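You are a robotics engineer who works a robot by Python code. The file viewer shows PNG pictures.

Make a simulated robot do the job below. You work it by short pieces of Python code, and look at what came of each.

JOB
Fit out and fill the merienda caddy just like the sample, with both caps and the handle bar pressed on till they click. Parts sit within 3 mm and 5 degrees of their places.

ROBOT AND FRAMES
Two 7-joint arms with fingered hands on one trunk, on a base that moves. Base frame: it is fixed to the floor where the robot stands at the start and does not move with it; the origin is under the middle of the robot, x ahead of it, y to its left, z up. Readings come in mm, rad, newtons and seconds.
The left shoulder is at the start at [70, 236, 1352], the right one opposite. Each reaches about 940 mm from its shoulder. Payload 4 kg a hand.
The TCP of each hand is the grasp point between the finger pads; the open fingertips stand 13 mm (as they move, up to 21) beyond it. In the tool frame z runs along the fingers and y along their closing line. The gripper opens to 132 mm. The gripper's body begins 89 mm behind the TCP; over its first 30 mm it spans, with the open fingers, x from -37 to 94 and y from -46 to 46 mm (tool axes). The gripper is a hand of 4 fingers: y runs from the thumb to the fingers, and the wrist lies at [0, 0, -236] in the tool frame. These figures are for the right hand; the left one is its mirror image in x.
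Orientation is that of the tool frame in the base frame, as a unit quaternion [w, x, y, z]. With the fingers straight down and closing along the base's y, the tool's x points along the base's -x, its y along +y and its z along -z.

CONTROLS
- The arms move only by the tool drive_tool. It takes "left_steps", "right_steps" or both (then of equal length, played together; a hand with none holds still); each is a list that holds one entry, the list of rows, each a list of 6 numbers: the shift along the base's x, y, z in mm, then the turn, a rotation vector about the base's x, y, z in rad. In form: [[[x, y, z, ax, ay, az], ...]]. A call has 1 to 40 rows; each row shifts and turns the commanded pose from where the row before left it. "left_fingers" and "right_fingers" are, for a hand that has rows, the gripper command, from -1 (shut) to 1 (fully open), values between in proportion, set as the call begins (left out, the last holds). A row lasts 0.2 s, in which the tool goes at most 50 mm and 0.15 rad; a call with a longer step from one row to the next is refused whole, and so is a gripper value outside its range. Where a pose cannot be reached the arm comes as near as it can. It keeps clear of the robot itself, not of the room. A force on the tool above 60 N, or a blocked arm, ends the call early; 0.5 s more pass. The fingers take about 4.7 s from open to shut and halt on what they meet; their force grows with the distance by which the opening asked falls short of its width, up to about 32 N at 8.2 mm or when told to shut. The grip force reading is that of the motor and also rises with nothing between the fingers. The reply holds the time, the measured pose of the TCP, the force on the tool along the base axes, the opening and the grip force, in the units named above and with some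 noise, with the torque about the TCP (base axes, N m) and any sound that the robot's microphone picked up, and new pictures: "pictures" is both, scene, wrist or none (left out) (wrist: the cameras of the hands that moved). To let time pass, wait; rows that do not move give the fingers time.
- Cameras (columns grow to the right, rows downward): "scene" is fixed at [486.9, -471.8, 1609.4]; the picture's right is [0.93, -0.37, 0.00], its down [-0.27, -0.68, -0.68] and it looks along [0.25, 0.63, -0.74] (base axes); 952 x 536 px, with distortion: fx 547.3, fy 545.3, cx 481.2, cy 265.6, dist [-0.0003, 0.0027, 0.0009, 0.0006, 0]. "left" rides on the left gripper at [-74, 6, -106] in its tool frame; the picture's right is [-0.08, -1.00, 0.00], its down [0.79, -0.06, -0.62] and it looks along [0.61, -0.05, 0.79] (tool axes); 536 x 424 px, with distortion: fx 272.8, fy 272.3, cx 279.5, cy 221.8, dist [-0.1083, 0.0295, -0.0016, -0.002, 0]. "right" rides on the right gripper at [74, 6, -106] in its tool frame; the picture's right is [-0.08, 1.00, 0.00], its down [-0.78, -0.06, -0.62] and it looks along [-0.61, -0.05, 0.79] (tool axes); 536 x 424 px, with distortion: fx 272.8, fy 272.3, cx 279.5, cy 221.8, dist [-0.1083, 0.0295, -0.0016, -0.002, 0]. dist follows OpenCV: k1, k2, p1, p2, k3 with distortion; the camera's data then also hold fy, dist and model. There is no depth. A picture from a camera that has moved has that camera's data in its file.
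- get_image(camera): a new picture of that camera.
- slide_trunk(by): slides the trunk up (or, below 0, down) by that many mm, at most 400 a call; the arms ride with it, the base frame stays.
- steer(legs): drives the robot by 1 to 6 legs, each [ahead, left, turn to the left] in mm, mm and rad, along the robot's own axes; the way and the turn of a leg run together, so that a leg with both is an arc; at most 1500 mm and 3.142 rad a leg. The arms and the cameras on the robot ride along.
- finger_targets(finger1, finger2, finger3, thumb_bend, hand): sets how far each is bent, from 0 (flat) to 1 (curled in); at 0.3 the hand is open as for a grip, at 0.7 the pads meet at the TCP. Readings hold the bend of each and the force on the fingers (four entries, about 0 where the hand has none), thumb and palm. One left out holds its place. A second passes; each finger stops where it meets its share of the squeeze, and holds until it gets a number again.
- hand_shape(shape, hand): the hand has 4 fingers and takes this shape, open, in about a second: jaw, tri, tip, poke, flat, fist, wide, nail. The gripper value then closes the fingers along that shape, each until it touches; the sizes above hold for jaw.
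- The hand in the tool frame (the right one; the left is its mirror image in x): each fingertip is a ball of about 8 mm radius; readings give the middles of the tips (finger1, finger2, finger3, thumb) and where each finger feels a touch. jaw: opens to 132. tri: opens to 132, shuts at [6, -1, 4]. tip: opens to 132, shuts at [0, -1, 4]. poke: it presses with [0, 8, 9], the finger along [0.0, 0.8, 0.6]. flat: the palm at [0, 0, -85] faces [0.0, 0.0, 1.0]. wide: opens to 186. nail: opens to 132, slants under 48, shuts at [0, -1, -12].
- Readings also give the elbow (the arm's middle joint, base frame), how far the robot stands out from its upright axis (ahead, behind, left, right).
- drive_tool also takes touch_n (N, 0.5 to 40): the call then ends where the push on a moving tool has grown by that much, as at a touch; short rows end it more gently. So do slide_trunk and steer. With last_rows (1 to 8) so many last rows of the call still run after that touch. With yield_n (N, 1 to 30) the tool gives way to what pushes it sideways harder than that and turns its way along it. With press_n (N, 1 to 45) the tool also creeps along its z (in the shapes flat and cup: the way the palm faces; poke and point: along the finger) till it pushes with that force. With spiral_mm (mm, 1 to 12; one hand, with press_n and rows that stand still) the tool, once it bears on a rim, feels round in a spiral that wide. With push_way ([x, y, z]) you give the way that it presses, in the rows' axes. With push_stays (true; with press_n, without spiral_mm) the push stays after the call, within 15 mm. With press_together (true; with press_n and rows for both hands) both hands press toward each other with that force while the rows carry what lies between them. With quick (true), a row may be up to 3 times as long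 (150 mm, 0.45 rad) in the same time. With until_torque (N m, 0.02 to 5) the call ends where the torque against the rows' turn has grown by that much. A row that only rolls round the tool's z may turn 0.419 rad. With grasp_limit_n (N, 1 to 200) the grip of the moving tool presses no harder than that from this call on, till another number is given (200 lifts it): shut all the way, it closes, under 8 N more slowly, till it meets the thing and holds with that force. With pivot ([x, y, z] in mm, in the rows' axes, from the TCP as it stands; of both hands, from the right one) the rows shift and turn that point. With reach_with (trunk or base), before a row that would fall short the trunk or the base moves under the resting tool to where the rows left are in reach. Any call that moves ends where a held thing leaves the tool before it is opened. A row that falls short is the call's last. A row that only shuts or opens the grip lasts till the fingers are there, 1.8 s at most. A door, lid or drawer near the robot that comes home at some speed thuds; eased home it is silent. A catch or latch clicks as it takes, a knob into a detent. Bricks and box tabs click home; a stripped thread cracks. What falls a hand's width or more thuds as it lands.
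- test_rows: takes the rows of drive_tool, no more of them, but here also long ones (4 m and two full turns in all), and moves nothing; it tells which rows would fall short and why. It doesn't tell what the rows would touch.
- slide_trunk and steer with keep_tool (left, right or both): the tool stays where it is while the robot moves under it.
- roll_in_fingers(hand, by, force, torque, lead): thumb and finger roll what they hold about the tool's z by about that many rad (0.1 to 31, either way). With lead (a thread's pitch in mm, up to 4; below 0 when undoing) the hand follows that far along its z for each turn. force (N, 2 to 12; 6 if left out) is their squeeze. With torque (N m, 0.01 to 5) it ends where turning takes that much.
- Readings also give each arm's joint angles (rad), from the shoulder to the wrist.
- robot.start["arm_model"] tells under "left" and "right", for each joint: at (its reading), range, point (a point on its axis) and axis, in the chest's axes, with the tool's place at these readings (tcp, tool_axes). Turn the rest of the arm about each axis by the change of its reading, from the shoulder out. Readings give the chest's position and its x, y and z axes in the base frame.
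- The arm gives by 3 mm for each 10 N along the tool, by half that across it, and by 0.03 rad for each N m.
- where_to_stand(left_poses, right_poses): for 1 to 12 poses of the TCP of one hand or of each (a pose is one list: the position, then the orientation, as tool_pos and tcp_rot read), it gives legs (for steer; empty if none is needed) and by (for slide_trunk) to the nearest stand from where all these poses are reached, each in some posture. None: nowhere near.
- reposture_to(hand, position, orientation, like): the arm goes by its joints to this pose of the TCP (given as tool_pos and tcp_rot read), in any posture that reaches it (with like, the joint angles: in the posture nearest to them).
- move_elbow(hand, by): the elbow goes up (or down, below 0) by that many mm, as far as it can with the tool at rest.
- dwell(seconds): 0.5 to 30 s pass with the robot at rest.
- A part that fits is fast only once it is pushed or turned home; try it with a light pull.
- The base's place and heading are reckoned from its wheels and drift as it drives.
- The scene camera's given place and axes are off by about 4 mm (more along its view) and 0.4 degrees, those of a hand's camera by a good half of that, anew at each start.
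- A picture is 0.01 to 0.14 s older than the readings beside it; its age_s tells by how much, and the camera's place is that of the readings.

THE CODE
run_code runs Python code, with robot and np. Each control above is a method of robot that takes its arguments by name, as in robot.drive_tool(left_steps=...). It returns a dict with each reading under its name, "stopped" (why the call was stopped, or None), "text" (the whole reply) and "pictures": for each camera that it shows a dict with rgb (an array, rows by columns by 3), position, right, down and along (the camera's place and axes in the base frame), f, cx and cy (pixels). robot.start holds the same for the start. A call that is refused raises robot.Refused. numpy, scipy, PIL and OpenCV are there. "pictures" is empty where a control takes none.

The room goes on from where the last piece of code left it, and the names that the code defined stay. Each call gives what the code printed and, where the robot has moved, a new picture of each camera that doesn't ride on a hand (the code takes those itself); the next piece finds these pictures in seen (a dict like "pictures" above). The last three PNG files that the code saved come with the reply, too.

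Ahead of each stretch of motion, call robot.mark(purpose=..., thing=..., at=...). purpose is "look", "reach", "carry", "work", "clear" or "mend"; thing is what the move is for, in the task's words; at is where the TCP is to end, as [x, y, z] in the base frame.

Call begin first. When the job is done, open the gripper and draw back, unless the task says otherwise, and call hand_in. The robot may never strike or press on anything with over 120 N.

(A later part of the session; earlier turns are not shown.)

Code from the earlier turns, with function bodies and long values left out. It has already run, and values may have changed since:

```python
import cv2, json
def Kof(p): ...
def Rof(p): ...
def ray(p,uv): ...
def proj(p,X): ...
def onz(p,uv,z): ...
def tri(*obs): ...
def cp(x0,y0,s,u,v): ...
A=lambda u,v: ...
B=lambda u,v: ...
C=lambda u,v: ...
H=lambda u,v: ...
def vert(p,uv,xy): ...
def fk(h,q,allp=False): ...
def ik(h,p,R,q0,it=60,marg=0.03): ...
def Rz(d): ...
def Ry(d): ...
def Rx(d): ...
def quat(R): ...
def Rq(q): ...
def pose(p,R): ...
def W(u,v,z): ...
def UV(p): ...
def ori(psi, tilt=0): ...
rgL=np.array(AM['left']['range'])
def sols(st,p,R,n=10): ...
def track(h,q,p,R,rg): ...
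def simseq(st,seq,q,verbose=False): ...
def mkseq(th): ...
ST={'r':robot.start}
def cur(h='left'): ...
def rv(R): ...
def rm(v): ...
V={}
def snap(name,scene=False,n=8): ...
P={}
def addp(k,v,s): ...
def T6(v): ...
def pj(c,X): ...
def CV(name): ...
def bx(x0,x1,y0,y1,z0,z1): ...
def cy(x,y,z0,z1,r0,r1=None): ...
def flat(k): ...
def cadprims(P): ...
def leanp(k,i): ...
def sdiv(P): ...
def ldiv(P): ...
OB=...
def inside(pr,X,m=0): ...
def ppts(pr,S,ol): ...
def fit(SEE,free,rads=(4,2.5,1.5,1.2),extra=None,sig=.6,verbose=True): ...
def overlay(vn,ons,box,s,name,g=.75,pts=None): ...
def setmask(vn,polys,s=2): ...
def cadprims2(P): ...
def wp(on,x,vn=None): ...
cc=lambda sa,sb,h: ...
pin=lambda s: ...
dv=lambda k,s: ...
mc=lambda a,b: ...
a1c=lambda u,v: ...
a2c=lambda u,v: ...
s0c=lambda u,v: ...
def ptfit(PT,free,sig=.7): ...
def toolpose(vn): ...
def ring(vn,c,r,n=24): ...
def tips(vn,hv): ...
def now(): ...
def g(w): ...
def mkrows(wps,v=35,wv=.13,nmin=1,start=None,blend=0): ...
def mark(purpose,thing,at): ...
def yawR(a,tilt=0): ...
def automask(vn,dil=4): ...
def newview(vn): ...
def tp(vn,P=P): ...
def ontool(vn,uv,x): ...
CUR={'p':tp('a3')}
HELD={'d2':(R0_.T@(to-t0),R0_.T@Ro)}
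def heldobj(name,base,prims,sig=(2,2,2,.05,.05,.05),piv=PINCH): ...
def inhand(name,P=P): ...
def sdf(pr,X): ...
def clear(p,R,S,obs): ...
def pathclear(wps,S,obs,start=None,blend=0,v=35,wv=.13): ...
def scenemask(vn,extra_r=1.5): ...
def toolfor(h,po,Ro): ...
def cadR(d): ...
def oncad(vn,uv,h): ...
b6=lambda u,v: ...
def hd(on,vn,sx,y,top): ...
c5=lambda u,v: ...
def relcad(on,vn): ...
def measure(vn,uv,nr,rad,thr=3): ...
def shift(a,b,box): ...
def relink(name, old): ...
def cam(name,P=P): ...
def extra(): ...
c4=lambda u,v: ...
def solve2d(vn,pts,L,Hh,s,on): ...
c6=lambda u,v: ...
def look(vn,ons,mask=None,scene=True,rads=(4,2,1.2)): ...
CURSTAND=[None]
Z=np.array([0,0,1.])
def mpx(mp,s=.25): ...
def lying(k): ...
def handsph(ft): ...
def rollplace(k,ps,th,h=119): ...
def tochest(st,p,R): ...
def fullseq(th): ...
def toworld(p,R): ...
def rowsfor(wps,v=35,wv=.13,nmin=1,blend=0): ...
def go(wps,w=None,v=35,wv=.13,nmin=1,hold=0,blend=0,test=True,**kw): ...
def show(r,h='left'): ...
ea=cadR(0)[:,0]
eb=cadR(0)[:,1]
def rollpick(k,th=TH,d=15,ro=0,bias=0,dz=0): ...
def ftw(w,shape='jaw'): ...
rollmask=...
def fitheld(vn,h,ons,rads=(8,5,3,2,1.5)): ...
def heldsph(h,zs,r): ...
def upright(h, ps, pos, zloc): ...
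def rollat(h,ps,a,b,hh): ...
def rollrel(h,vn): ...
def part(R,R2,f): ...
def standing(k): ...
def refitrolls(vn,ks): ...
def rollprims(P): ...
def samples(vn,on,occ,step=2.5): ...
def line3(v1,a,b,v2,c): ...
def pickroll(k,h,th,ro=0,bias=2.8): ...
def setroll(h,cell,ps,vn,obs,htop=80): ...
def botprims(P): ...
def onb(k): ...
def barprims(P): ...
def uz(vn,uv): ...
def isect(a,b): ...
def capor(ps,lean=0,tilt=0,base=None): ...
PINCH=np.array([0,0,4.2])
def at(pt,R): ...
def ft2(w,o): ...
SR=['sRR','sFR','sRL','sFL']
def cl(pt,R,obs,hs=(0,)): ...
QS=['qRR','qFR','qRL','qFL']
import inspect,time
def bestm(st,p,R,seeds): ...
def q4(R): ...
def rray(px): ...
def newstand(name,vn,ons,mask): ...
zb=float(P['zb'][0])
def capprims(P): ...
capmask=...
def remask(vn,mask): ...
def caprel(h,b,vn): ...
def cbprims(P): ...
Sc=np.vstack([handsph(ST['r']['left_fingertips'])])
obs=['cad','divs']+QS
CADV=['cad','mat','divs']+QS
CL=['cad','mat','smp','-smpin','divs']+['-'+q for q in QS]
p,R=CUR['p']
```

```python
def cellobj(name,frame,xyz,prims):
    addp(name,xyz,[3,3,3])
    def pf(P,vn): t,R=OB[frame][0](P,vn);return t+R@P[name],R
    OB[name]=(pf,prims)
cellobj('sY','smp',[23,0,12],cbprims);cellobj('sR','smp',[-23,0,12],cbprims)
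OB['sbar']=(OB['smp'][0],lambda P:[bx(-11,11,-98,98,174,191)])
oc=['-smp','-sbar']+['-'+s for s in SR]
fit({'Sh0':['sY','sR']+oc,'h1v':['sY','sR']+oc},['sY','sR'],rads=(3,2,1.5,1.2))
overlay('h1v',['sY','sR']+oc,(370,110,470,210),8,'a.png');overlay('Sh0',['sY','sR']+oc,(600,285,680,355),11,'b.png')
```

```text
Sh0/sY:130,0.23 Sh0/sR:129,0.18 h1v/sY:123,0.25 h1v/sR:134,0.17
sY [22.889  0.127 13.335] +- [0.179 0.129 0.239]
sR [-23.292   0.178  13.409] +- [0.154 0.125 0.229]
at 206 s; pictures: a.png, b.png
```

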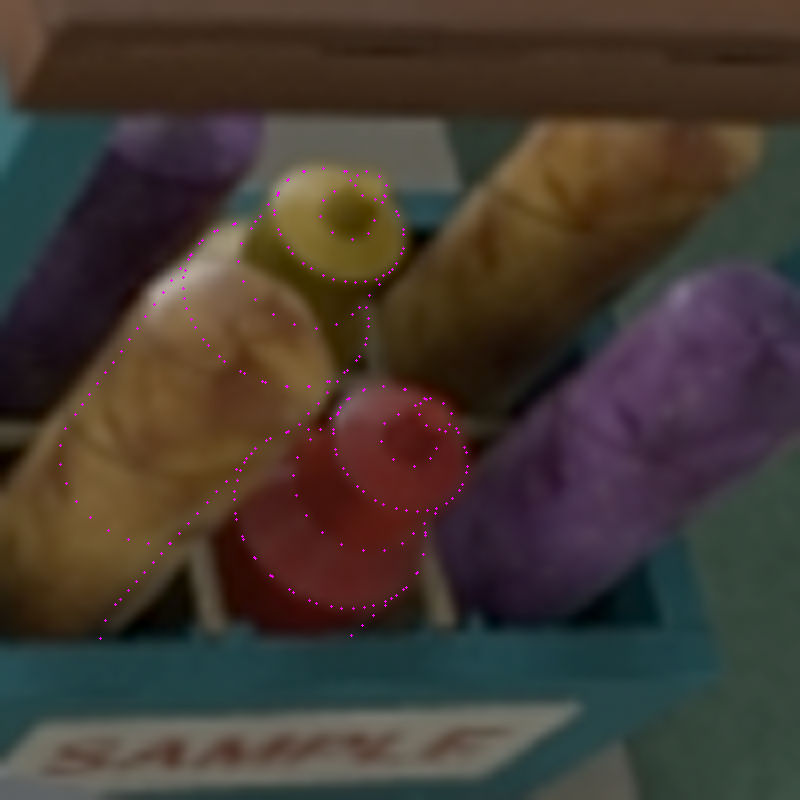

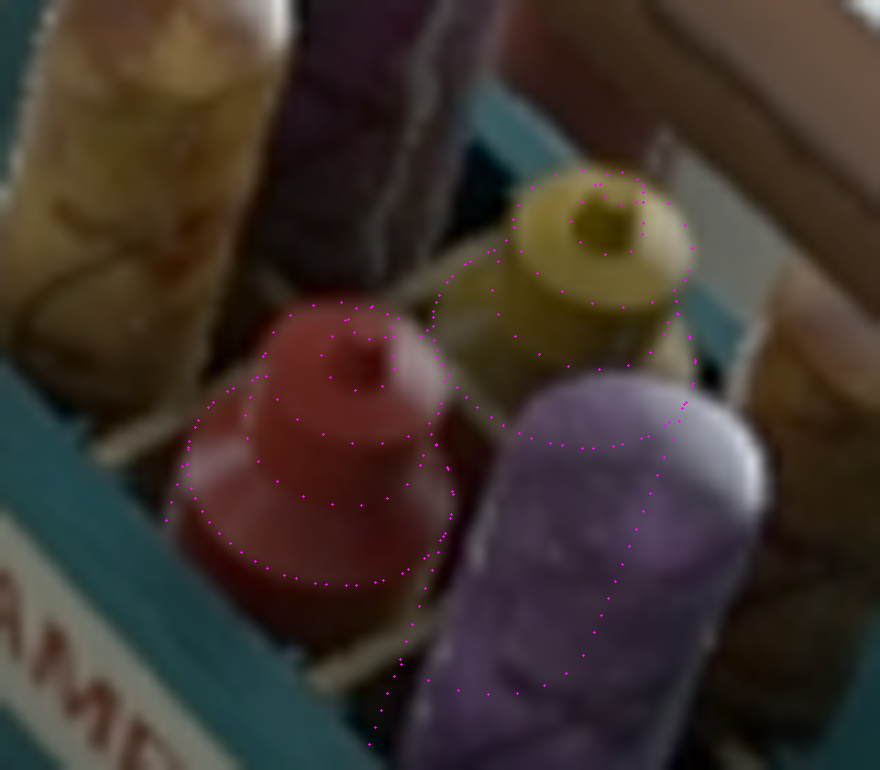

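```python
cellobj('cY','cad',[23.7,-.7,13.1],cbprims)
p,R=CUR['p']
mark('clear','yellow bottle',p+110*Z)
go([],w=31,hold=2)
print(ST['r']['left_fingertips'])
So=handsph(ST['r']['left_fingertips'])
qn=np.array(ST['r']['left_joint angles'])
def mkseq(psc=60,psb=45):
    Rc_=capor(psc,0);Rb_=capor(psb,0)
    return [('via',*at(W(870,90,zb+170),capor(75))),('rc',*at([*P['rc'],zb+50],Rc_)),('rc',*at([*P['rc'],zb+10],Rc_)),('rb',*at([*P['rb'],zb+125],Rb_)),('rb',*at([*P['rb'],zb+75],Rb_)),('rbup',*at([*P['rb'],zb+115],Rb_)),
     ('via',*at(W(950,-50,zb+150),Rb_)),('via',*at(W(830,30,zb+225),capor(55))),('F',*at(wp('cad',[-23.3,0,225]),capor(64,base=cadR(0)))),('F',*at(wp('cad',[-23.3,0,96]),capor(64,base=cadR(0))))]
sq=mkseq()
for st in [(20,-80,-31,0),(20,-80,-34,0),(25,-80,-31,0),(20,-80,-31,-40),(20,-80,-37,0),(20,-60,-37,0),(20,-80,-37,-40),(25,-83,-28,-40)]:
    print(st,simseq(st,sq,qn))
print(simseq((0,0,0,0),sq[:1],qn,True))
for ps in (30,40,45,50,55,60,70):print(ps,[clear(*at([*P[o],zb+h],capor(ps)),S,['smp','smpin','win','bar']) for o,h in (('rc',10),('rb',82)) for S in (Sc,So)])
```

```text
stop:  | t 207.4 | F [0.7, -0.5, 0.4] T [-0.02, -0.01, 0.01] | w 30.9 gf 0.0 [0.0, 0.0, 0.1, 0.0, 0.0, 0.0] | q [ 1.91  0.93 -2.19  1.67 -1.2   0.18 -0.46]
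   extra {'left_mean force': [0.28, -0.2, 0.79]}
   meas [739.77 268.51 931.47] err [-3.39 -1.32 -0.14] rot err deg [-0.27 -0.02 -0.06]
[[-22.8, 99.8, -10.7], [0.7, 23.3, 4.9], [22.8, 99.0, -8.9], [-0.5, -24.5, 2.9]]
(20, -80, -31, 0) [-1.62 -0.14  0.13 -0.03  0.12  0.14  0.01 -5.02 -5.79  0.22]
(20, -80, -34, 0) [-1.47  0.01  0.11 -0.31  0.03  0.06 -0.32 -4.49 -0.44  0.15]
(25, -80, -31, 0) [-1.63 -0.05  0.12 -0.06  0.08  0.1   0.   -5.   -5.49  0.21]
(20, -80, -31, -40) [ -3.25  -1.08   0.04  -0.21   0.09   0.1   -0.22  -7.   -13.94 -15.62]
(20, -80, -37, 0) [-1.36  0.05  0.14 -0.49  0.    0.03 -0.79 -2.79  0.02  0.08]
(20, -60, -37, 0) [-1.44  0.03  0.12 -0.39  0.01  0.04 -0.54 -3.63  0.02  0.12]
(20, -80, -37, -40) [ -2.09  -0.75  -0.02  -0.99  -0.29   0.    -1.35 -10.65 -14.65 -12.47]
(25, -83, -28, -40) [ -3.93  -1.98   0.19   0.09   0.15   0.13  -0.01  -4.84 -13.41 -13.56]
via 0.22 0.0 [ 1.95  0.59 -2.27  1.15 -1.25  0.48 -0.81] [354. 407.  94.]
[0.22]
30 [(-14.4, 'cam', 'win', 0), (-14.4, 'cam', 'win', 0), (-11.6, 'cam', 'win', 0), (-11.6, 'cam', 'win', 0)]
40 [(-5.8, 'cam', 'win', 0), (-5.8, 'cam', 'win', 0), (-3.0, 'cam', 'win', 0), (-3.0, 'cam', 'win', 0)]
45 [(-0.7, 'cam', 'win', 0), (-0.7, 'cam', 'win', 0), (2.0, 'cam', 'win', 0), (2.0, 'cam', 'win', 0)]
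50 [(4.8, 'cam', 'win', 0), (4.8, 'cam', 'win', 0), (7.6, 'cam', 'win', 0), (5.8, 'f3', 'smp', 4)]
55 [(10.7, 'cam', 'win', 0), (10.7, 'cam', 'win', 0), (7.8, 'f3', 'smp', 3), (-1.9, 'f3', 'smp', 4)]
60 [(13.9, 'body', 'win', 0), (13.9, 'body', 'win', 0), (3.6, 'f3', 'smpin', 2), (-9.0, 'f3', 'smp', 4)]
70 [(16.0, 'body', 'win', 0), (14.0, 'thumb', 'win', 0), (-7.1, 'f3', 'smpin', 2), (-6.7, 'f3', 'smpin', 2)]
at 207 s; pictures: scene
```

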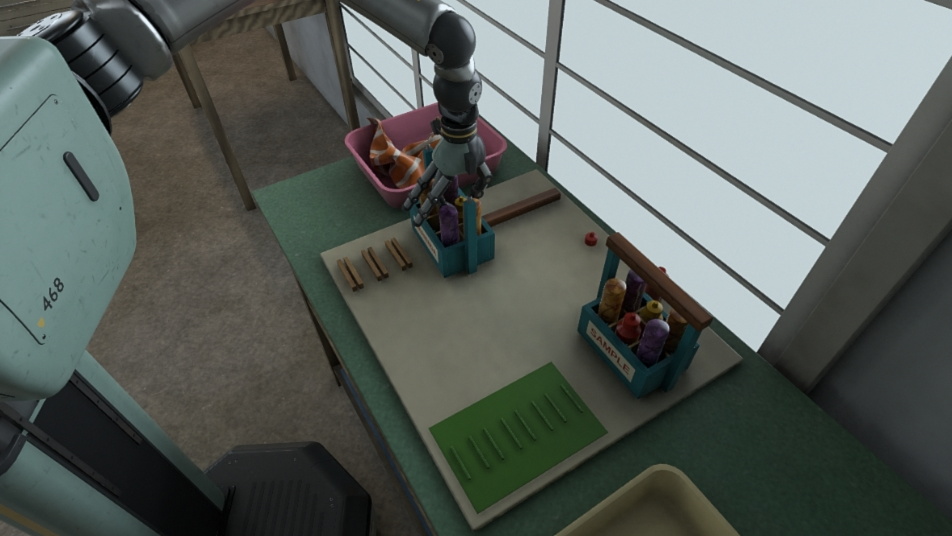

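```python
def outw(R,deg,az=10): return rm(-np.radians(deg)*(Rz(az)@np.array([0,1.,0])))@R
So30=handsph(ft2(30,(100,-10)))
obsF=['cad','divs','cY']+QS
for tilt in (-4,0,4,8,12):
  for lean in (-2,0,2,4):
    bF=max((min(clear(*at(wp('cad',[-23.4,0,96+h]),capor(ps,lean,tilt,cadR(0))),S,obsF) for S in (Sc,So30) for h in (0,15)),ps) for ps in range(50,130,2))
    bR=max((min(clear(*at([*P['rb'],zb+82],capor(ps,lean,tilt)),S,['smp','smpin']) for S in (Sc,)),ps) for ps in range(40,62,5))
    print(tilt,lean,bF,bR)
print(capor(45,0,10)[:,2],capor(45,10,0)[:,2],outw(capor(45),10)[:,2])
```

```text
-4 -2 ((3.6, 'thumb', 'qRR', 0), 56) ((21.2, 'f3', 'smp', 4), 40)
-4 0 ((3.6, 'cam', 'cad', 6), 60) ((21.4, 'f3', 'smp', 4), 40)
-4 2 ((3.0, 'thumb', 'cY', 2), 62) ((21.6, 'f3', 'smp', 4), 40)
-4 4 ((2.3, 'thumb', 'divs', 3), 62) ((21.8, 'f3', 'smp', 4), 40)
0 -2 ((4.5, 'thumb', 'cY', 2), 62) ((21.3, 'f3', 'smp', 4), 40)
0 0 ((3.3, 'thumb', 'qRR', 0), 62) ((21.4, 'f3', 'smp', 4), 40)
0 2 ((2.7, 'thumb', 'cY', 2), 64) ((21.4, 'f3', 'smp', 4), 40)
0 4 ((1.7, 'thumb', 'qRR', 0), 64) ((21.4, 'f3', 'smp', 4), 40)
4 -2 ((4.4, 'thumb', 'qRL', 0), 118) ((19.7, 'f3', 'smpin', 2), 40)
4 0 ((3.3, 'thumb', 'cY', 2), 116) ((19.6, 'f3', 'smpin', 2), 40)
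4 2 ((2.8, 'thumb', 'qRL', 0), 116) ((19.3, 'f3', 'smpin', 2), 40)
4 4 ((1.6, 'thumb', 'qRL', 0), 116) ((19.1, 'f3', 'smpin', 2), 40)
8 -2 ((4.6, 'thumb', 'cY', 2), 120) ((15.1, 'f3', 'smpin', 2), 40)
8 0 ((3.6, 'thumb', 'qRL', 0), 120) ((14.8, 'f3', 'smpin', 2), 40)
8 2 ((3.0, 'thumb', 'cY', 2), 118) ((14.8, 'f3', 'smpin', 2), 40)
8 4 ((2.3, 'thumb', 'divs', 3), 118) ((14.5, 'f3', 'smpin', 2), 40)
12 -2 ((4.7, 'thumb', 'cY', 2), 122) ((10.5, 'f3', 'smpin', 2), 40)
12 0 ((4.0, 'thumb', 'divs', 3), 122) ((10.1, 'f3', 'smpin', 2), 40)
12 2 ((3.1, 'thumb', 'cY', 2), 120) ((9.9, 'f3', 'smpin', 2), 40)
12 4 ((2.4, 'thumb', 'divs', 3), 120) ((9.9, 'f3', 'smpin', 2), 40)
[ 0.1   0.14 -0.98] [-0.14  0.1  -0.98] [ 0.17  0.03 -0.98]
at 207 s; pictures: none, as the robot has not moved
```

```python
Rc_=capor(58,0);Rb_=capor(43,-2)
def mkseq2(t=20):
    return [('via',*at(W(880,90,zb+185),outw(capor(75),t))),('rc',*at([*P['rc'],zb+35],Rc_)),('rc',*at([*P['rc'],zb+10],Rc_)),('mid',*at(W(990,-90,zb+105),outw(capor(48),4))),('rb',*at([*P['rb'],zb+115],Rb_)),('rb',*at([*P['rb'],zb+75],Rb_)),('rbup',*at([*P['rb'],zb+110],Rb_))]
for t in (20,30):
  sq=mkseq2(t)
  print(simseq((0,0,0,0),sq[:1],qn,True))
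  for st in [(20,-80,-28,0),(20,-80,-31,0),(20,-80,-34,0),(25,-80,-31,0),(25,-80,-34,30),(25,-80,-38,50),(25,-80,-28,-20)]:
    print(st,simseq(st,sq,qn))
simseq((22,-80,-31,0),sq,qn,True)
print(ST['r']['robot x, y, heading'],UV([*ST['r']['robot x, y, heading'][:2],0]))
```

```text
via 0.27 0.0 [ 2.02  0.76 -2.19  1.56 -1.16 -0.01 -0.58] [315. 456. 102.]
[0.27]
(20, -80, -28, 0) [-1.09  0.07  0.18  0.07  0.08  0.2   0.16]
(20, -80, -31, 0) [-1.05  0.1   0.17  0.03  0.04  0.15  0.11]
(20, -80, -34, 0) [-1.08  0.11  0.17  0.    0.    0.12  0.08]
(25, -80, -31, 0) [-1.07  0.1   0.17  0.02  0.04  0.15  0.11]
(25, -80, -34, 30) [-0.68  0.25  0.32  0.11  0.1   0.2   0.15]
(25, -80, -38, 50) [-0.51  0.34  0.46  0.19  0.15  0.25  0.18]
(25, -80, -28, -20) [-1.48  0.03  0.1   0.    0.03  0.15  0.12]
via 0.28 0.0 [ 2.02  0.81 -2.19  1.72 -1.14 -0.25 -0.48] [305. 469.  97.]
[0.28]
(20, -80, -28, 0) [-0.77  0.15  0.22  0.1   0.11  0.22  0.17]
(20, -80, -31, 0) [-0.92  0.14  0.21  0.07  0.08  0.19  0.14]
(20, -80, -34, 0) [-0.94  0.14  0.21  0.03  0.04  0.15  0.1 ]
(25, -80, -31, 0) [-0.94  0.14  0.21  0.06  0.07  0.18  0.14]
(25, -80, -34, 30) [-0.57  0.29  0.36  0.15  0.14  0.24  0.18]
(25, -80, -38, 50) [-0.44  0.4   0.5   0.21  0.19  0.29  0.22]
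(25, -80, -28, -20) [-1.13  0.06  0.13  0.03  0.05  0.17  0.13]
via 0.0 92.6 [ 1.48  2.09 -1.47  2.15 -1.32 -0.41 -0.77] [-78. 552.  17.]
rc 0.14 0.0 [ 1.3   1.28 -1.58  0.8  -1.32  0.13 -1.56] [190. 558. -34.]
rc 0.21 0.0 [ 1.26  1.25 -1.62  0.76 -1.25  0.18 -1.55] [197. 554. -43.]
mid 0.06 0.0 [ 1.61  1.19 -1.76  0.92 -1.4   0.06 -1.52] [224. 544.   1.]
rb 0.07 0.0 [ 1.66  0.91 -1.98  0.62 -1.38  0.31 -1.62] [302. 490.  11.]
rb 0.19 0.0 [ 1.59  0.89 -2.02  0.61 -1.28  0.36 -1.58] [306. 487.  -8.]
rbup 0.14 0.0 [ 1.69  0.91 -2.08  0.66 -1.33  0.38 -1.57] [301. 491.  14.]
[120.5, 94.1, -0.334] [134.25  73.16   0.  ]
at 207 s; pictures: none, as the robot has not moved
```

```python
def simstand(st0,st1,p,R,q,n=12):
    m=9
    for f in np.linspace(0,1,n):
        st=np.array(st0)*(1-f)+np.array(st1)*f;q,e=track('left',q,*tochest(st,p,R),rgL);m=min(m,np.min(np.minimum(q-rgL[:,0],rgL[:,1]-q))-e/100)
    return m,q
def simq(st,seq,q):
    p0,R0_=fk('left',q);out=[]
    for name,p,R in seq:
        p,R=tochest(st,p,R);w_=cv2.Rodrigues(R@R0_.T)[0].ravel();n=int(max(np.linalg.norm(p-p0)/30,np.linalg.norm(w_)/0.1))+1;m=9
        for i in range(1,n+1):
            q,e=track('left',q,p0+(p-p0)*i/n,cv2.Rodrigues(w_*i/n)[0]@R0_,rgL);m=min(m,np.min(np.minimum(q-rgL[:,0],rgL[:,1]-q))-e/100)
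        out.append(m);p0,R0_=p,R
    return np.array(out),q
A=(0,0,0,45)
for B in [(22,-80,-36,45),(22,-80,-33,45)]:
  for uvh,t in [((930,20,130),15),((950,10,110),20),((960,10,100),28),((930,-10,130),15),((920,10,120),8)]:
    via=at(W(uvh[0],uvh[1],zb+uvh[2]),outw(capor(65),t))
    m1,q=simq(A,[('v',*via)],qn);m2,q2=simstand(A,B,*via,q);m3,q3=simq(B,sq[1:],q2)
    print(B,uvh,t,m1,q,round(m2,2),q2,m3)
```

```text
(22, -80, -36, 45) (930, 20, 130) 15 [0.29] [ 1.71  0.45 -2.2   0.99 -1.03  0.18 -0.89] 0.14 [ 1.86  1.86 -1.94  1.67 -1.33 -0.3  -1.1 ] [0.22 0.39 0.25 0.25 0.3  0.26]
(22, -80, -36, 45) (950, 10, 110) 20 [0.3] [ 1.65  0.42 -2.18  0.94 -0.97  0.08 -0.89] 0.3 [ 1.8   1.83 -2.    1.66 -1.16 -0.36 -1.1 ] [0.34 0.4  0.25 0.25 0.3  0.26]
(22, -80, -36, 45) (960, 10, 100) 28 [0.3] [ 1.63  0.46 -2.17  1.05 -0.9  -0.13 -0.84] 0.42 [ 1.71  1.86 -2.02  1.74 -0.98 -0.49 -1.09] [0.44 0.44 0.24 0.24 0.29 0.26]
(22, -80, -36, 45) (930, -10, 130) 15 [0.29] [ 1.69  0.36 -2.2   0.89 -1.04  0.22 -0.88] 0.14 [ 1.9   1.79 -2.    1.66 -1.33 -0.3  -1.03] [0.22 0.38 0.25 0.25 0.3  0.27]
(22, -80, -36, 45) (920, 10, 120) 8 [0.29] [ 1.67  0.34 -2.24  0.78 -1.07  0.39 -0.96] 0.1 [ 1.88  1.78 -1.99  1.56 -1.37 -0.17 -1.11] [0.19 0.39 0.25 0.25 0.3  0.26]
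(22, -80, -33, 45) (930, 20, 130) 15 [0.29] [ 1.71  0.45 -2.2   0.99 -1.03  0.18 -0.89] 0.15 [ 1.9   1.77 -2.    1.65 -1.31 -0.29 -1.07] [0.24 0.39 0.27 0.26 0.31 0.28]
(22, -80, -33, 45) (950, 10, 110) 20 [0.3] [ 1.65  0.42 -2.18  0.94 -0.97  0.08 -0.89] 0.32 [ 1.81  1.74 -2.03  1.65 -1.15 -0.34 -1.06] [0.35 0.41 0.27 0.26 0.3  0.27]
(22, -80, -33, 45) (960, 10, 100) 28 [0.3] [ 1.63  0.46 -2.17  1.05 -0.9  -0.13 -0.84] 0.42 [ 1.71  1.76 -2.04  1.72 -0.98 -0.49 -1.06] [0.43 0.46 0.26 0.25 0.3  0.27]
(22, -80, -33, 45) (930, -10, 130) 15 [0.29] [ 1.69  0.36 -2.2   0.89 -1.04  0.22 -0.88] 0.16 [ 1.92  1.7  -2.06  1.64 -1.3  -0.28 -1.01] [0.24 0.39 0.27 0.26 0.31 0.28]
(22, -80, -33, 45) (920, 10, 120) 8 [0.29] [ 1.67  0.34 -2.24  0.78 -1.07  0.39 -0.96] 0.12 [ 1.92  1.69 -2.06  1.55 -1.34 -0.15 -1.08] [0.22 0.39 0.27 0.26 0.31 0.28]
at 207 s; pictures: none, as the robot has not moved
```

```python
p,R=CUR['p']
obsA=['cad','divs','cY','smp','smpin','rb','rc','bar','win','table']+QS
via=at(W(950,10,zb+110),outw(capor(65),20))
p1=p+45*Z
wps=[(p1+30*Z+8*ea,R),(p1+72*Z+75*ea,part(R,via[1],.2)),(via[0]+W(-35,55,85),part(R,via[1],.7)),via]
c0=pathclear([(p1,R)],So,obsA);c1=pathclear(wps,handsph(ft2(38,(101,-11))),obsA,start=(p1,R),blend=1,v=28);print(c0,c1)
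assert c0[0]>1 and c1[0]>12
r=show(robot.slide_trunk(by=45));CUR['p']=(p1,R)
mark('reach','red cap',[*P['rc'],846])
go(wps,w=38,blend=1,v=28)
look('r0',['mat','smp','-smpin','rc','rb','bar'],rollmask)
overlay('r0',['mat','smp','-smpin','rc','rb','bar'],(0,0,536,424),2,'a.png')
fit({'Sr0':['cY','-cad']+['-'+q for q in QS]},['cY'],rads=(2,1.2))
overlay('Sr0',['cY','cad']+QS,(400,140,520,280),7,'c.png')
```

```text
(2.7, 'thumb', 'cY', 2, 0) (29.8, 'f2', 'qFR', 0, 0)
stop:  | t 208.6 | F [-0.1, 0.3, 0.7] T [0.01, 0.0, -0.01] | w 31.2 gf 0.2 [0.1, 0.0, 0.0, 0.1, 0.0, 0.0] | q [ 1.9   0.93 -2.18  1.67 -1.2   0.17 -0.46]
stop:  | t 211.5 | F [-0.1, -0.1, -0.5] T [-0.01, -0.02, 0.0] | w 38.2 gf 0.0 [0.0, 0.1, 0.1, 0.0, 0.0, 0.0] | q [ 1.68  0.45 -2.19  1.   -0.96  0.07 -0.87]
   meas [931.53 163.05 945.73] err [-2.66 -1.73  0.35] rot err deg [-0.2   0.17 -0.19]
r0/mat:18,0.35 r0/smp:302,0.31 r0/rc:126,0.25 r0/rb:172,0.34
vr0 [ 1.876  1.787 -1.132  0.001 -0.     0.006] +- [0.188 0.148 0.311 0.002 0.001 0.001]
   vision-cmd [ 0.09 -0.03 -0.65] [-0.14  0.16  0.13]
Sr0/cY:53,0.12
cY [24.25  -1.057 13.192] +- [0.961 2.027 1.945]
at 211 s; pictures: scene, a.png, c.png
```

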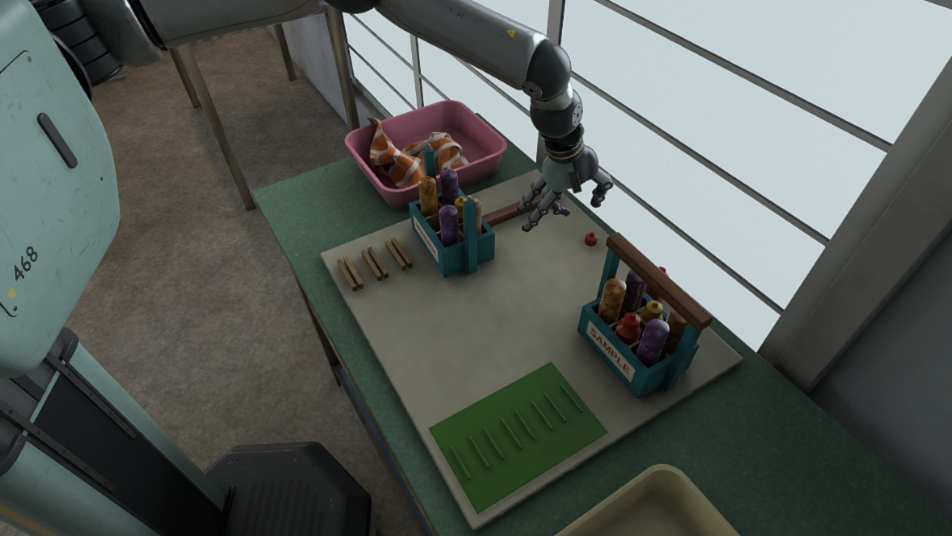

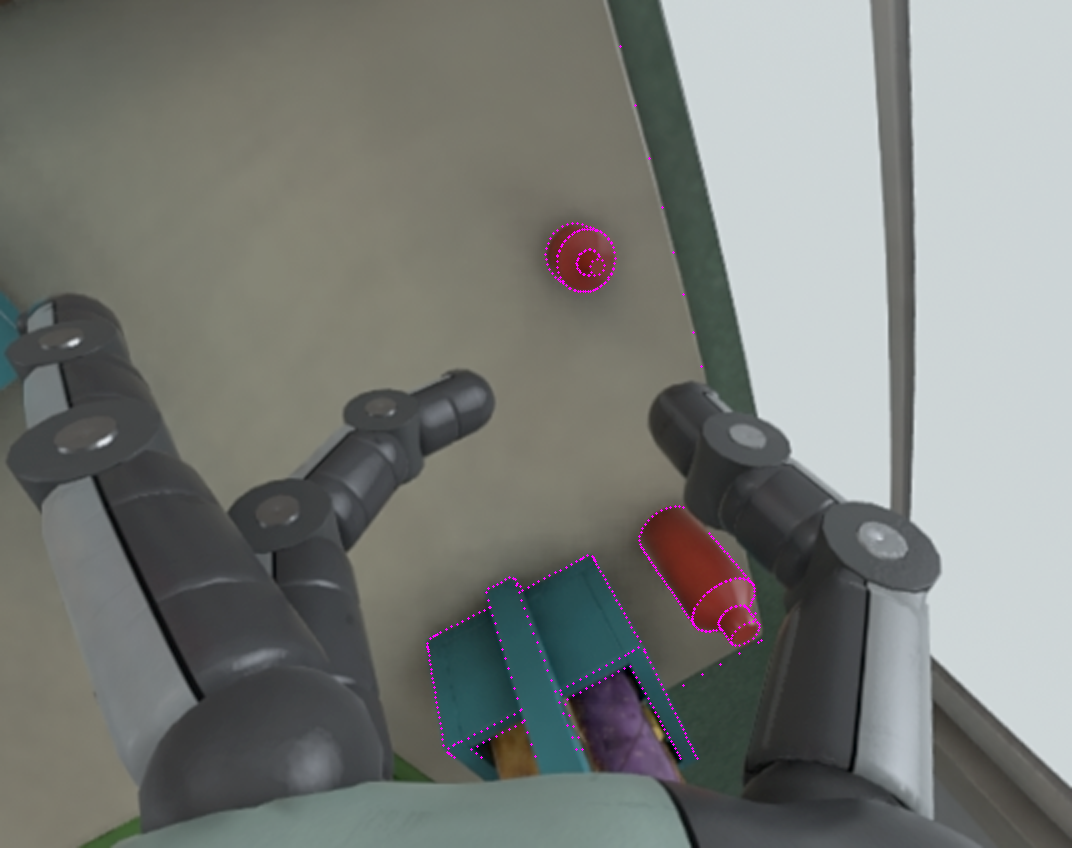

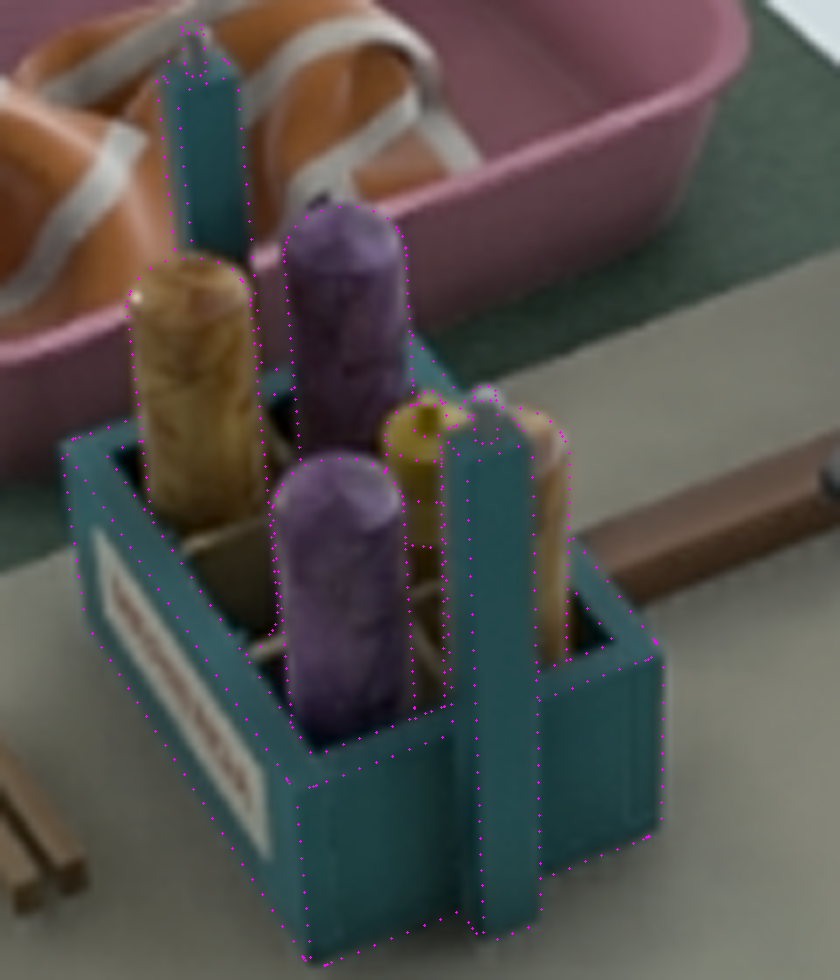

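```python
for z in (150,200,250,300):
    o=[]
    for px in [(283,437),(319,442),(352,466),(196,472),(240,446)]:
        X=onz(cam('Sr0'),px,z) if 'c,' in inspect.getsource(onz)[:12] else onz(CV('Sr0'),px,z)
        d=X[:2]-[121,96];o.append((round(np.hypot(*d)),round(np.degrees(np.arctan2(d[1],d[0])))))
    print(z,o)
```

```text
150 [(289, 71), (289, 50), (283, 25), (293, 118), (291, 94)]
200 [(266, 67), (273, 45), (278, 20), (260, 117), (261, 91)]
250 [(244, 62), (260, 40), (275, 15), (227, 116), (232, 88)]
300 [(224, 56), (249, 34), (274, 10), (194, 116), (204, 84)]
at 211 s; pictures: none, as the robot has not moved
```

```python
def legfor(du,dv,dd):
    th=ST['r']['robot x, y, heading'][2];dt=np.radians(dd);d=W(du,dv,0)
    v=Rz(-np.degrees(th+dt/2))@d/np.sinc(dt/2/np.pi);return [float(v[0]),float(v[1]),float(dt)]
leg=legfor(20,-78,-33);print(leg)
r=show(robot.steer(legs=[leg],keep_tool='left'));print(r['robot x, y, heading'],UV([*r['robot x, y, heading'][:2],0]),r['chest position'],r['left_tool_pos'],r['left_elbow'])
newstand('st4','r1v',['mat','smp','-smpin','rc','rb'],rollmask)
overlay('r1v',['mat','smp','-smpin','rc','rb','bar'],(0,0,536,424),2,'a.png')
```

```text
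[70.29031787960425, -41.539471809765864, -0.5759586531581288]
stop:  | t 216.4 | F [-0.5, -0.5, -0.4] T [-0.01, 0.02, 0.02] | w 38.2 gf 0.0 [0.1, 0.0, 0.1, 0.1, 0.0, 0.0] | q [ 2.06  1.79 -2.2   1.64 -1.21 -0.38 -1.12]
[154.4, 18.0, -0.893] [155.27  -7.46   0.  ] [154.3, 17.2, 1327.5] [929.2, 174.4, 946.0] [625.4, 354.3, 1287.4]
r1v/mat:21,0.30 r1v/smp:283,0.30 r1v/rc:121,0.19 r1v/rb:180,0.38
st4 [ 0.551 -0.037 -0.466  0.001 -0.001  0.011] +- [1.05  1.106 0.743 0.001 0.001 0.002]
vr1v [ 0.033  0.029 -0.152  0.001 -0.002  0.   ] +- [0.992 0.992 0.743 0.002 0.001 0.002]
at 216 s; pictures: scene, a.png
```

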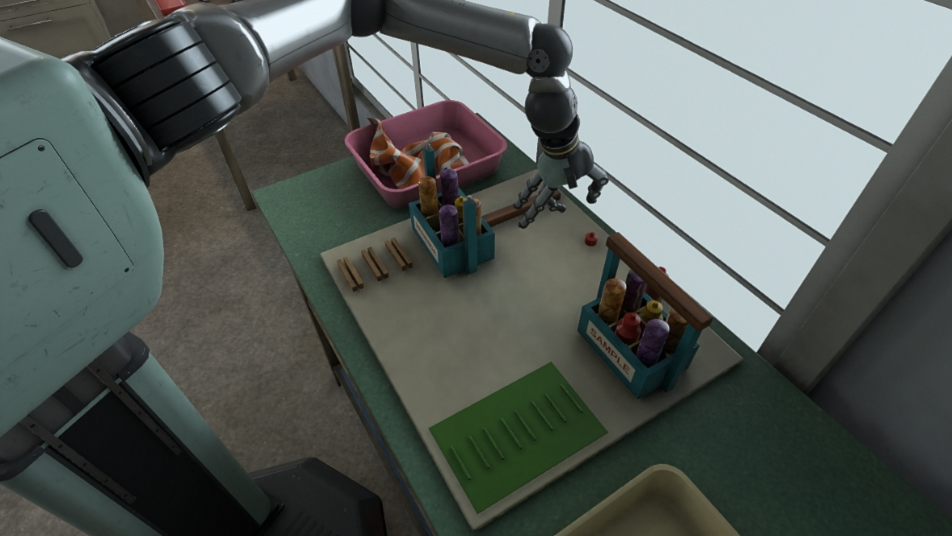

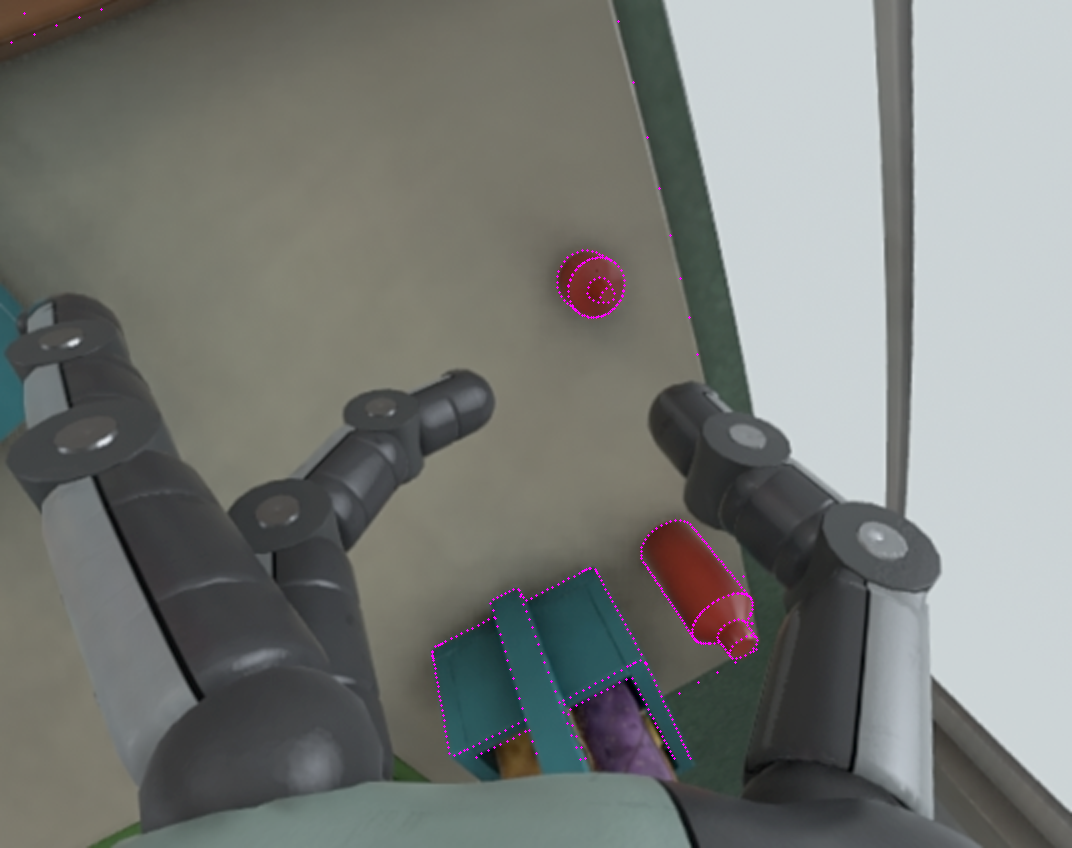

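```python
fit({'r0':['mat','smp','-smpin','rc','rb'],'r1v':['mat','smp','-smpin','rc','rb'],'h1v':['rb','rc','-smp'],'h0':['rb','rc','-smp'],'Sh0':['rb','rc','-smp','-smpin']},['vr0','vr1v','rb','rc'],rads=(2,1.5,1.2));CUR['p']=tp('r1v')
Rc_=capor(55,0)
wps=[at([*P['rc'],zb+55],Rc_),at([*P['rc'],zb+33],Rc_)]
print(robot.test_rows(left_steps=[rowsfor(wps+[(p,R) for n,p,R in sq[2:]])])['text'])
So=handsph(ST['r']['left_fingertips']);c1=pathclear(wps,So,obsA,blend=1,v=22);print(c1)
assert c1[0]>6
go(wps,blend=1,v=22,wv=.1)
look('r2v',['mat','smp','-smpin','rc','rb'],rollmask,rads=(8,5,3,2,1.2))
overlay('r2v',['mat','smp','-smpin','rc','rb','bar'],(0,0,536,424),2,'a.png')
d=CUR['p'][0]+CUR['p'][1]@PINCH-[*P['rc'],zb];print(d,CUR['p'][1].T@d)
```

```text
r0/mat:22,0.89 r0/smp:302,0.23 r0/rc:126,0.24 r0/rb:174,0.34 r1v/mat:22,0.71 r1v/smp:286,0.23 r1v/rc:121,0.21 r1v/rb:180,0.33 h1v/rb:99,0.48 h1v/rc:66,0.28 h0/rb:75,0.34 h0/rc:61,0.37 Sh0/rb:13,0.29 Sh0/rc:61,0.79
vr0 [ 2.473  1.062 -1.319  0.003 -0.     0.003] +- [0.219 0.22  0.33  0.002 0.001 0.001]
vr1v [ 0.688 -0.69  -0.271  0.003 -0.002 -0.003] +- [0.234 0.221 0.346 0.002 0.001 0.001]
rb [1003.305   -4.674] +- [0.115 0.144]
rc [977.776 170.697] +- [0.161 0.139]
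every row is in reach
left fingertips at the last pose, as now bent (base frame): [[932.0, 75.0, 956.0], [978.0, 9.0, 942.0], [904.0, 38.0, 955.0], [1022.0, -25.0, 945.0]]
(10.1, 'cam', 'win', 0, 4)
stop:  | t 218.0 | F [0.0, -0.1, -0.2] T [0.01, -0.02, 0.01] | w 38.2 gf 0.1 [0.0, 0.0, 0.0, 0.0, 0.0, 0.0] | q [ 1.5   1.27 -2.15  0.88 -1.03  0.39 -1.42]
   meas [976.61 172.13 869.89] err [-1.17  1.43  1.25] rot err deg [-0.17  0.11  0.19]
r2v/mat:14,0.76 r2v/smp:201,0.31 r2v/rc:168,0.21 r2v/rb:49,0.62
vr2v [-0.914  1.434 -0.267  0.007 -0.003  0.   ] +- [0.078 0.16  0.306 0.001 0.002 0.   ]
   vision-cmd [-2.01  2.35  1.04] [ 0.24 -0.04  0.21]
[-2.01  2.37 34.04] [ -1.42   2.87 -34.03]
at 218 s; pictures: scene, a.png
```

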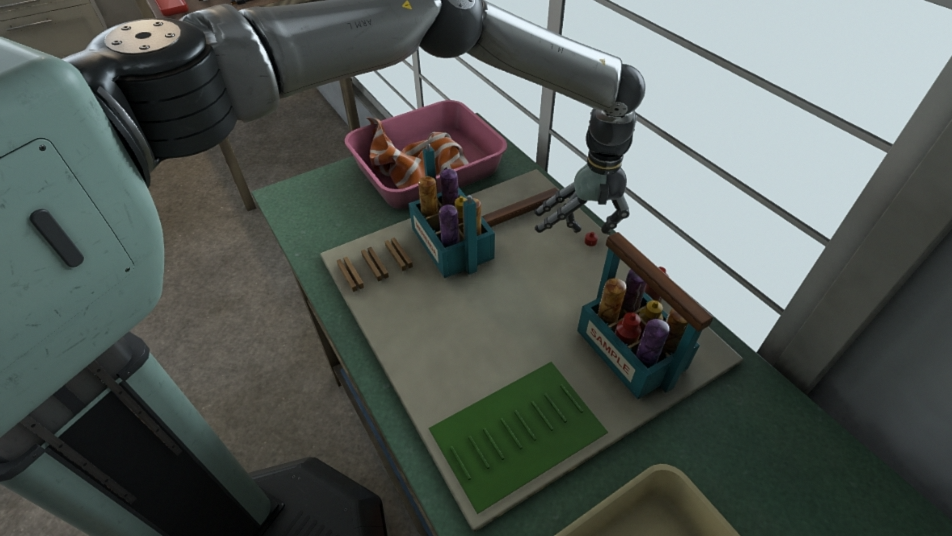

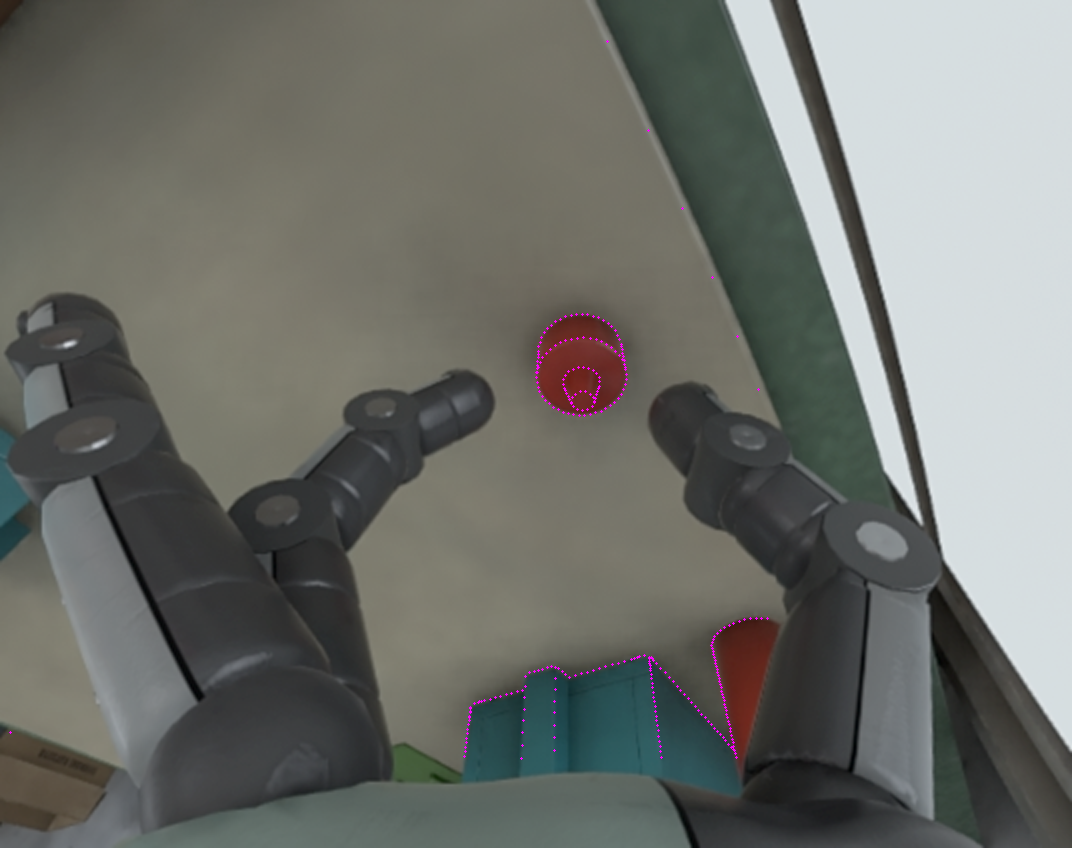

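```python
Rc_=capor(55,0.7)
go([at([*P['rc'],zb+26],Rc_),at([*P['rc'],zb+17],Rc_)],v=7)
look('r3v',['smp','rc','-smpin'],rollmask,rads=(8,5,3,2,1.2))
d=CUR['p'][0]+CUR['p'][1]@PINCH-[*P['rc'],zb];print(d,CUR['p'][1].T@d)
assert np.hypot(*d[:2])<3
go([at([*P['rc'],zb+13],Rc_),at([*P['rc'],zb+8.5],Rc_)],v=2,touch_n=2)
look('r4v',['smp','rc','-smpin'],rollmask,rads=(8,5,3,2,1.2))
d=CUR['p'][0]+CUR['p'][1]@PINCH-[*P['rc'],zb];print(d,CUR['p'][1].T@d,ST['r']['left_fingertips'])
overlay('r4v',['rc','smp'],(180,130,400,290),5,'b.png',pts=[CUR['p'][0]+CUR['p'][1]@np.array(f) for f in ST['r']['left_fingertips']]+[[*P['rc'],zb+10]])
```

```text
stop:  | t 219.7 | F [0.2, -0.5, -0.3] T [0.02, 0.01, -0.01] | w 38.2 gf 0.1 [0.0, 0.1, 0.0, 0.0, 0.0, 0.0] | q [ 1.43  1.22 -2.15  0.81 -0.99  0.45 -1.4 ]
   meas [978.39 168.97 853.49] err [ 0.57 -1.7   0.86] rot err deg [-0.6   0.19  0.27]
r3v/smp:163,0.36 r3v/rc:184,0.24
vr3v [-0.848  0.38  -0.896  0.007 -0.002 -0.   ] +- [0.085 0.176 0.294 0.001 0.002 0.001]
   vision-cmd [ 0.33 -1.32 -0.18] [-0.17  0.06  0.26]
[ 0.33 -1.34 16.82] [  1.12  -0.67 -16.83]
stop: stopped in row 5 (left hand): the force on the tool changed by as much as was asked; the commanded pose now lies on the row's line, as far along as the tool got | t 221.5 | F [-0.2, -1.0, 0.8] T [0.02, -0.03, -0.01] | w 38.2 gf 0.0 [0.0, 0.0, 0.0, 0.0, 0.4, 0.0] | q [ 1.41  1.21 -2.16  0.79 -0.97  0.45 -1.4 ]
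   extra {'left_touch': [None, None, None, [-6.7, -32.4, 13.4]]}
   meas [979.48 171.13 846.08] err [1.65 0.45 1.95] rot err deg [-0.18 -0.02 -0.31]
r4v/smp:136,0.50 r4v/rc:181,0.25
vr4v [-1.687  0.811  0.051  0.007 -0.003  0.002] +- [0.084 0.188 0.284 0.001 0.002 0.001]
   vision-cmd [-1.07  0.23  0.2 ] [ 0.41 -0.16  0.1 ]
[ 0.6   0.7  10.65] [ -0.95  -0.12 -10.64] [[-23.0, 102.6, -11.7], [0.3, 27.1, 5.4], [22.4, 102.6, -10.8], [0.5, -28.4, 3.2]]
at 221 s; pictures: scene, b.png
```

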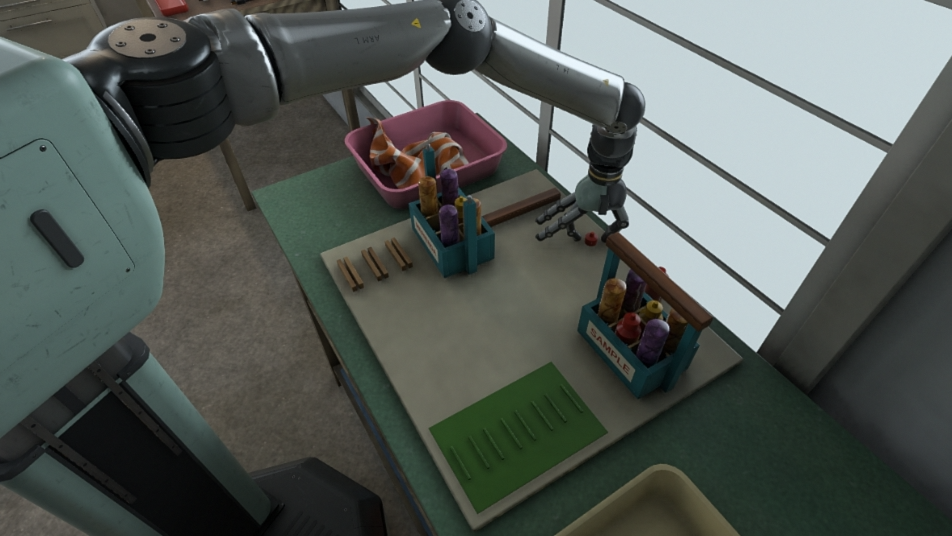

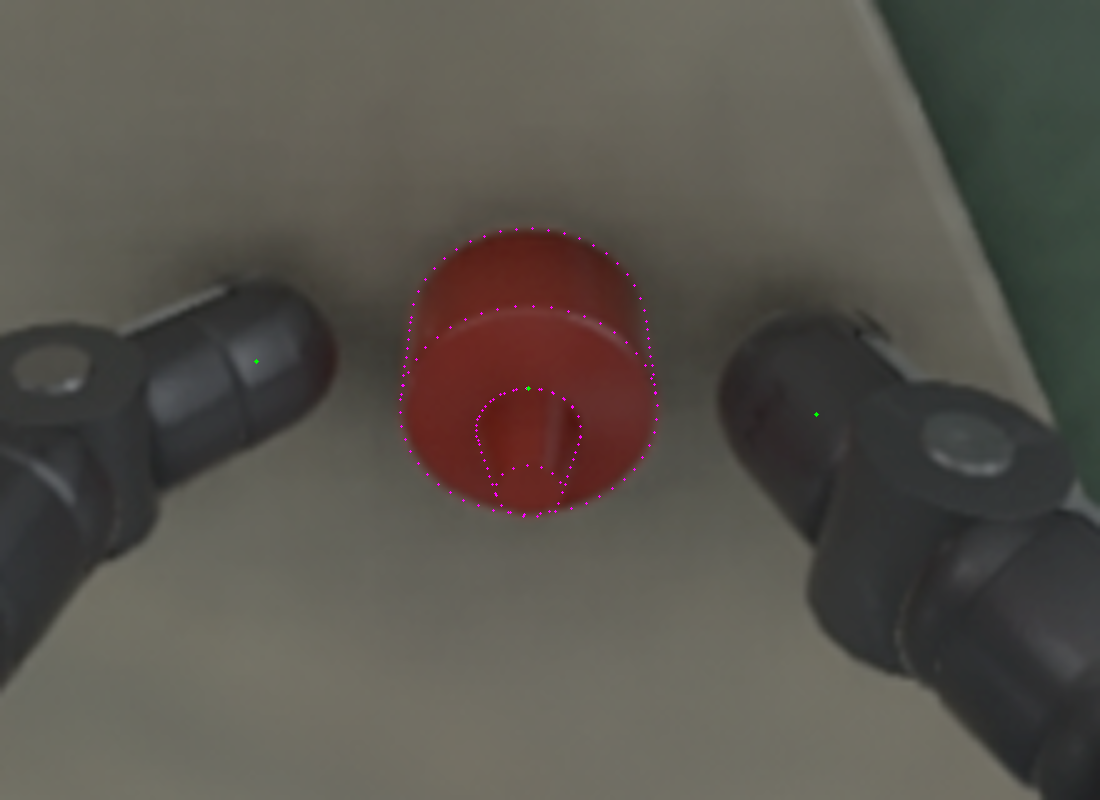

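```python
go([],w=0,hold=2,grasp_limit_n=24)
print(ST['r']['left_fingertips'])
snap('r5v',True);newview('r5v');V['r5v']['stand']=CURSTAND[0];remask('r5v',capmask);P['vr5v']=P['vr4v'].copy()
t,R=tp('r4v');heldobj('hr',(R.T@(np.array([*P['rc'],zb])-t),R.T),capprims,sig=(1,2,1,.08,.08,.001))
fit({'r5v':['hr']},['hr'],rads=(5,3,2,1.2))
a,Ra=inhand('hr');print(HELD['hr'][0],a,Ra[:,2],np.degrees(P['hr'][3:]))
overlay('r5v',['hr'],(245,160,330,245),10,'b.png')
Sc=np.vstack([handsph(ST['r']['left_fingertips']),heldsph('hr',[7],14)])
dps=9.4-np.degrees(P['cad'][2])
for ps in (36,40,43,46,50):print(ps,[clear(*upright('hr',ps+dps,[*P['rb'],zb+h],0),Sc,o) for h in (70,105) for o in (['smp','smpin'],['win'])])
p,R=CUR['p']
tgt=upright('hr',42+dps,[*P['rb'],zb+83+20],0)
wps=[(p+25*Z,R),(p+.35*(tgt[0]-p)*[1,1,0]+100*Z,part(R,tgt[1],.6)),(tgt[0]+W(0,20,14.),tgt[1]),tgt]
print(pathclear(wps,Sc,['smp','smpin','rb','bar'],blend=1,v=25),pathclear(wps,Sc,['win'],blend=1,v=25))
# window bar distance from two hand views
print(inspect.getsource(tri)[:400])
```

```text
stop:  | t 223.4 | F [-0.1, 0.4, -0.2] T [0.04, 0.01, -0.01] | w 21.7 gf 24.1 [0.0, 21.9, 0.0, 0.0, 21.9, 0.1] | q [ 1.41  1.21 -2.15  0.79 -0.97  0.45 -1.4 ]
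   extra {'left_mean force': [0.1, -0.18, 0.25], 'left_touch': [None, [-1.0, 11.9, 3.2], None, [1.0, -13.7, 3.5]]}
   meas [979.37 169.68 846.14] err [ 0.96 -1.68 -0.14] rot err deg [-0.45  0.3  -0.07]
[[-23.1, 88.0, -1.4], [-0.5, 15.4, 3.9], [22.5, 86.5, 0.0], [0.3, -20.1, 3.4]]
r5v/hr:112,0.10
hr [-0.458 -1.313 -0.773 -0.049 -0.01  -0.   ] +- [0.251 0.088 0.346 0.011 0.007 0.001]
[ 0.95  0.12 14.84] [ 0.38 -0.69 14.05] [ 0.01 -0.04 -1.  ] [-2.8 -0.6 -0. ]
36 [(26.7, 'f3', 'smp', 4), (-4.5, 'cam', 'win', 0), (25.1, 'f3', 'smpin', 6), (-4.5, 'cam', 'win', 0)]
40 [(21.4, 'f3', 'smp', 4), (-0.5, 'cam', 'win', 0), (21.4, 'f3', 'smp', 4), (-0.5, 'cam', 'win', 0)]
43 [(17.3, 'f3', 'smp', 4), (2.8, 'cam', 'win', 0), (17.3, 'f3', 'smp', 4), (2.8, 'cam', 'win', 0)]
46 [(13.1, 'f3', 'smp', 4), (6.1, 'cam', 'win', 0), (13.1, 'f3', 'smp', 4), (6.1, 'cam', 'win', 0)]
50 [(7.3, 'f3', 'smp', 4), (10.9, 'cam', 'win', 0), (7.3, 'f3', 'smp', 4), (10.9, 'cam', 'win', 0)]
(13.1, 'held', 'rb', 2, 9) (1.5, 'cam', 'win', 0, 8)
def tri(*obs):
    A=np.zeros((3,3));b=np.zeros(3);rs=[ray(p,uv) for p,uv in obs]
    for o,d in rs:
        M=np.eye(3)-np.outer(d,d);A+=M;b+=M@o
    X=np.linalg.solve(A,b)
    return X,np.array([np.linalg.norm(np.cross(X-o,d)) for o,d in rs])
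at 223 s; pictures: scene, b.png
```

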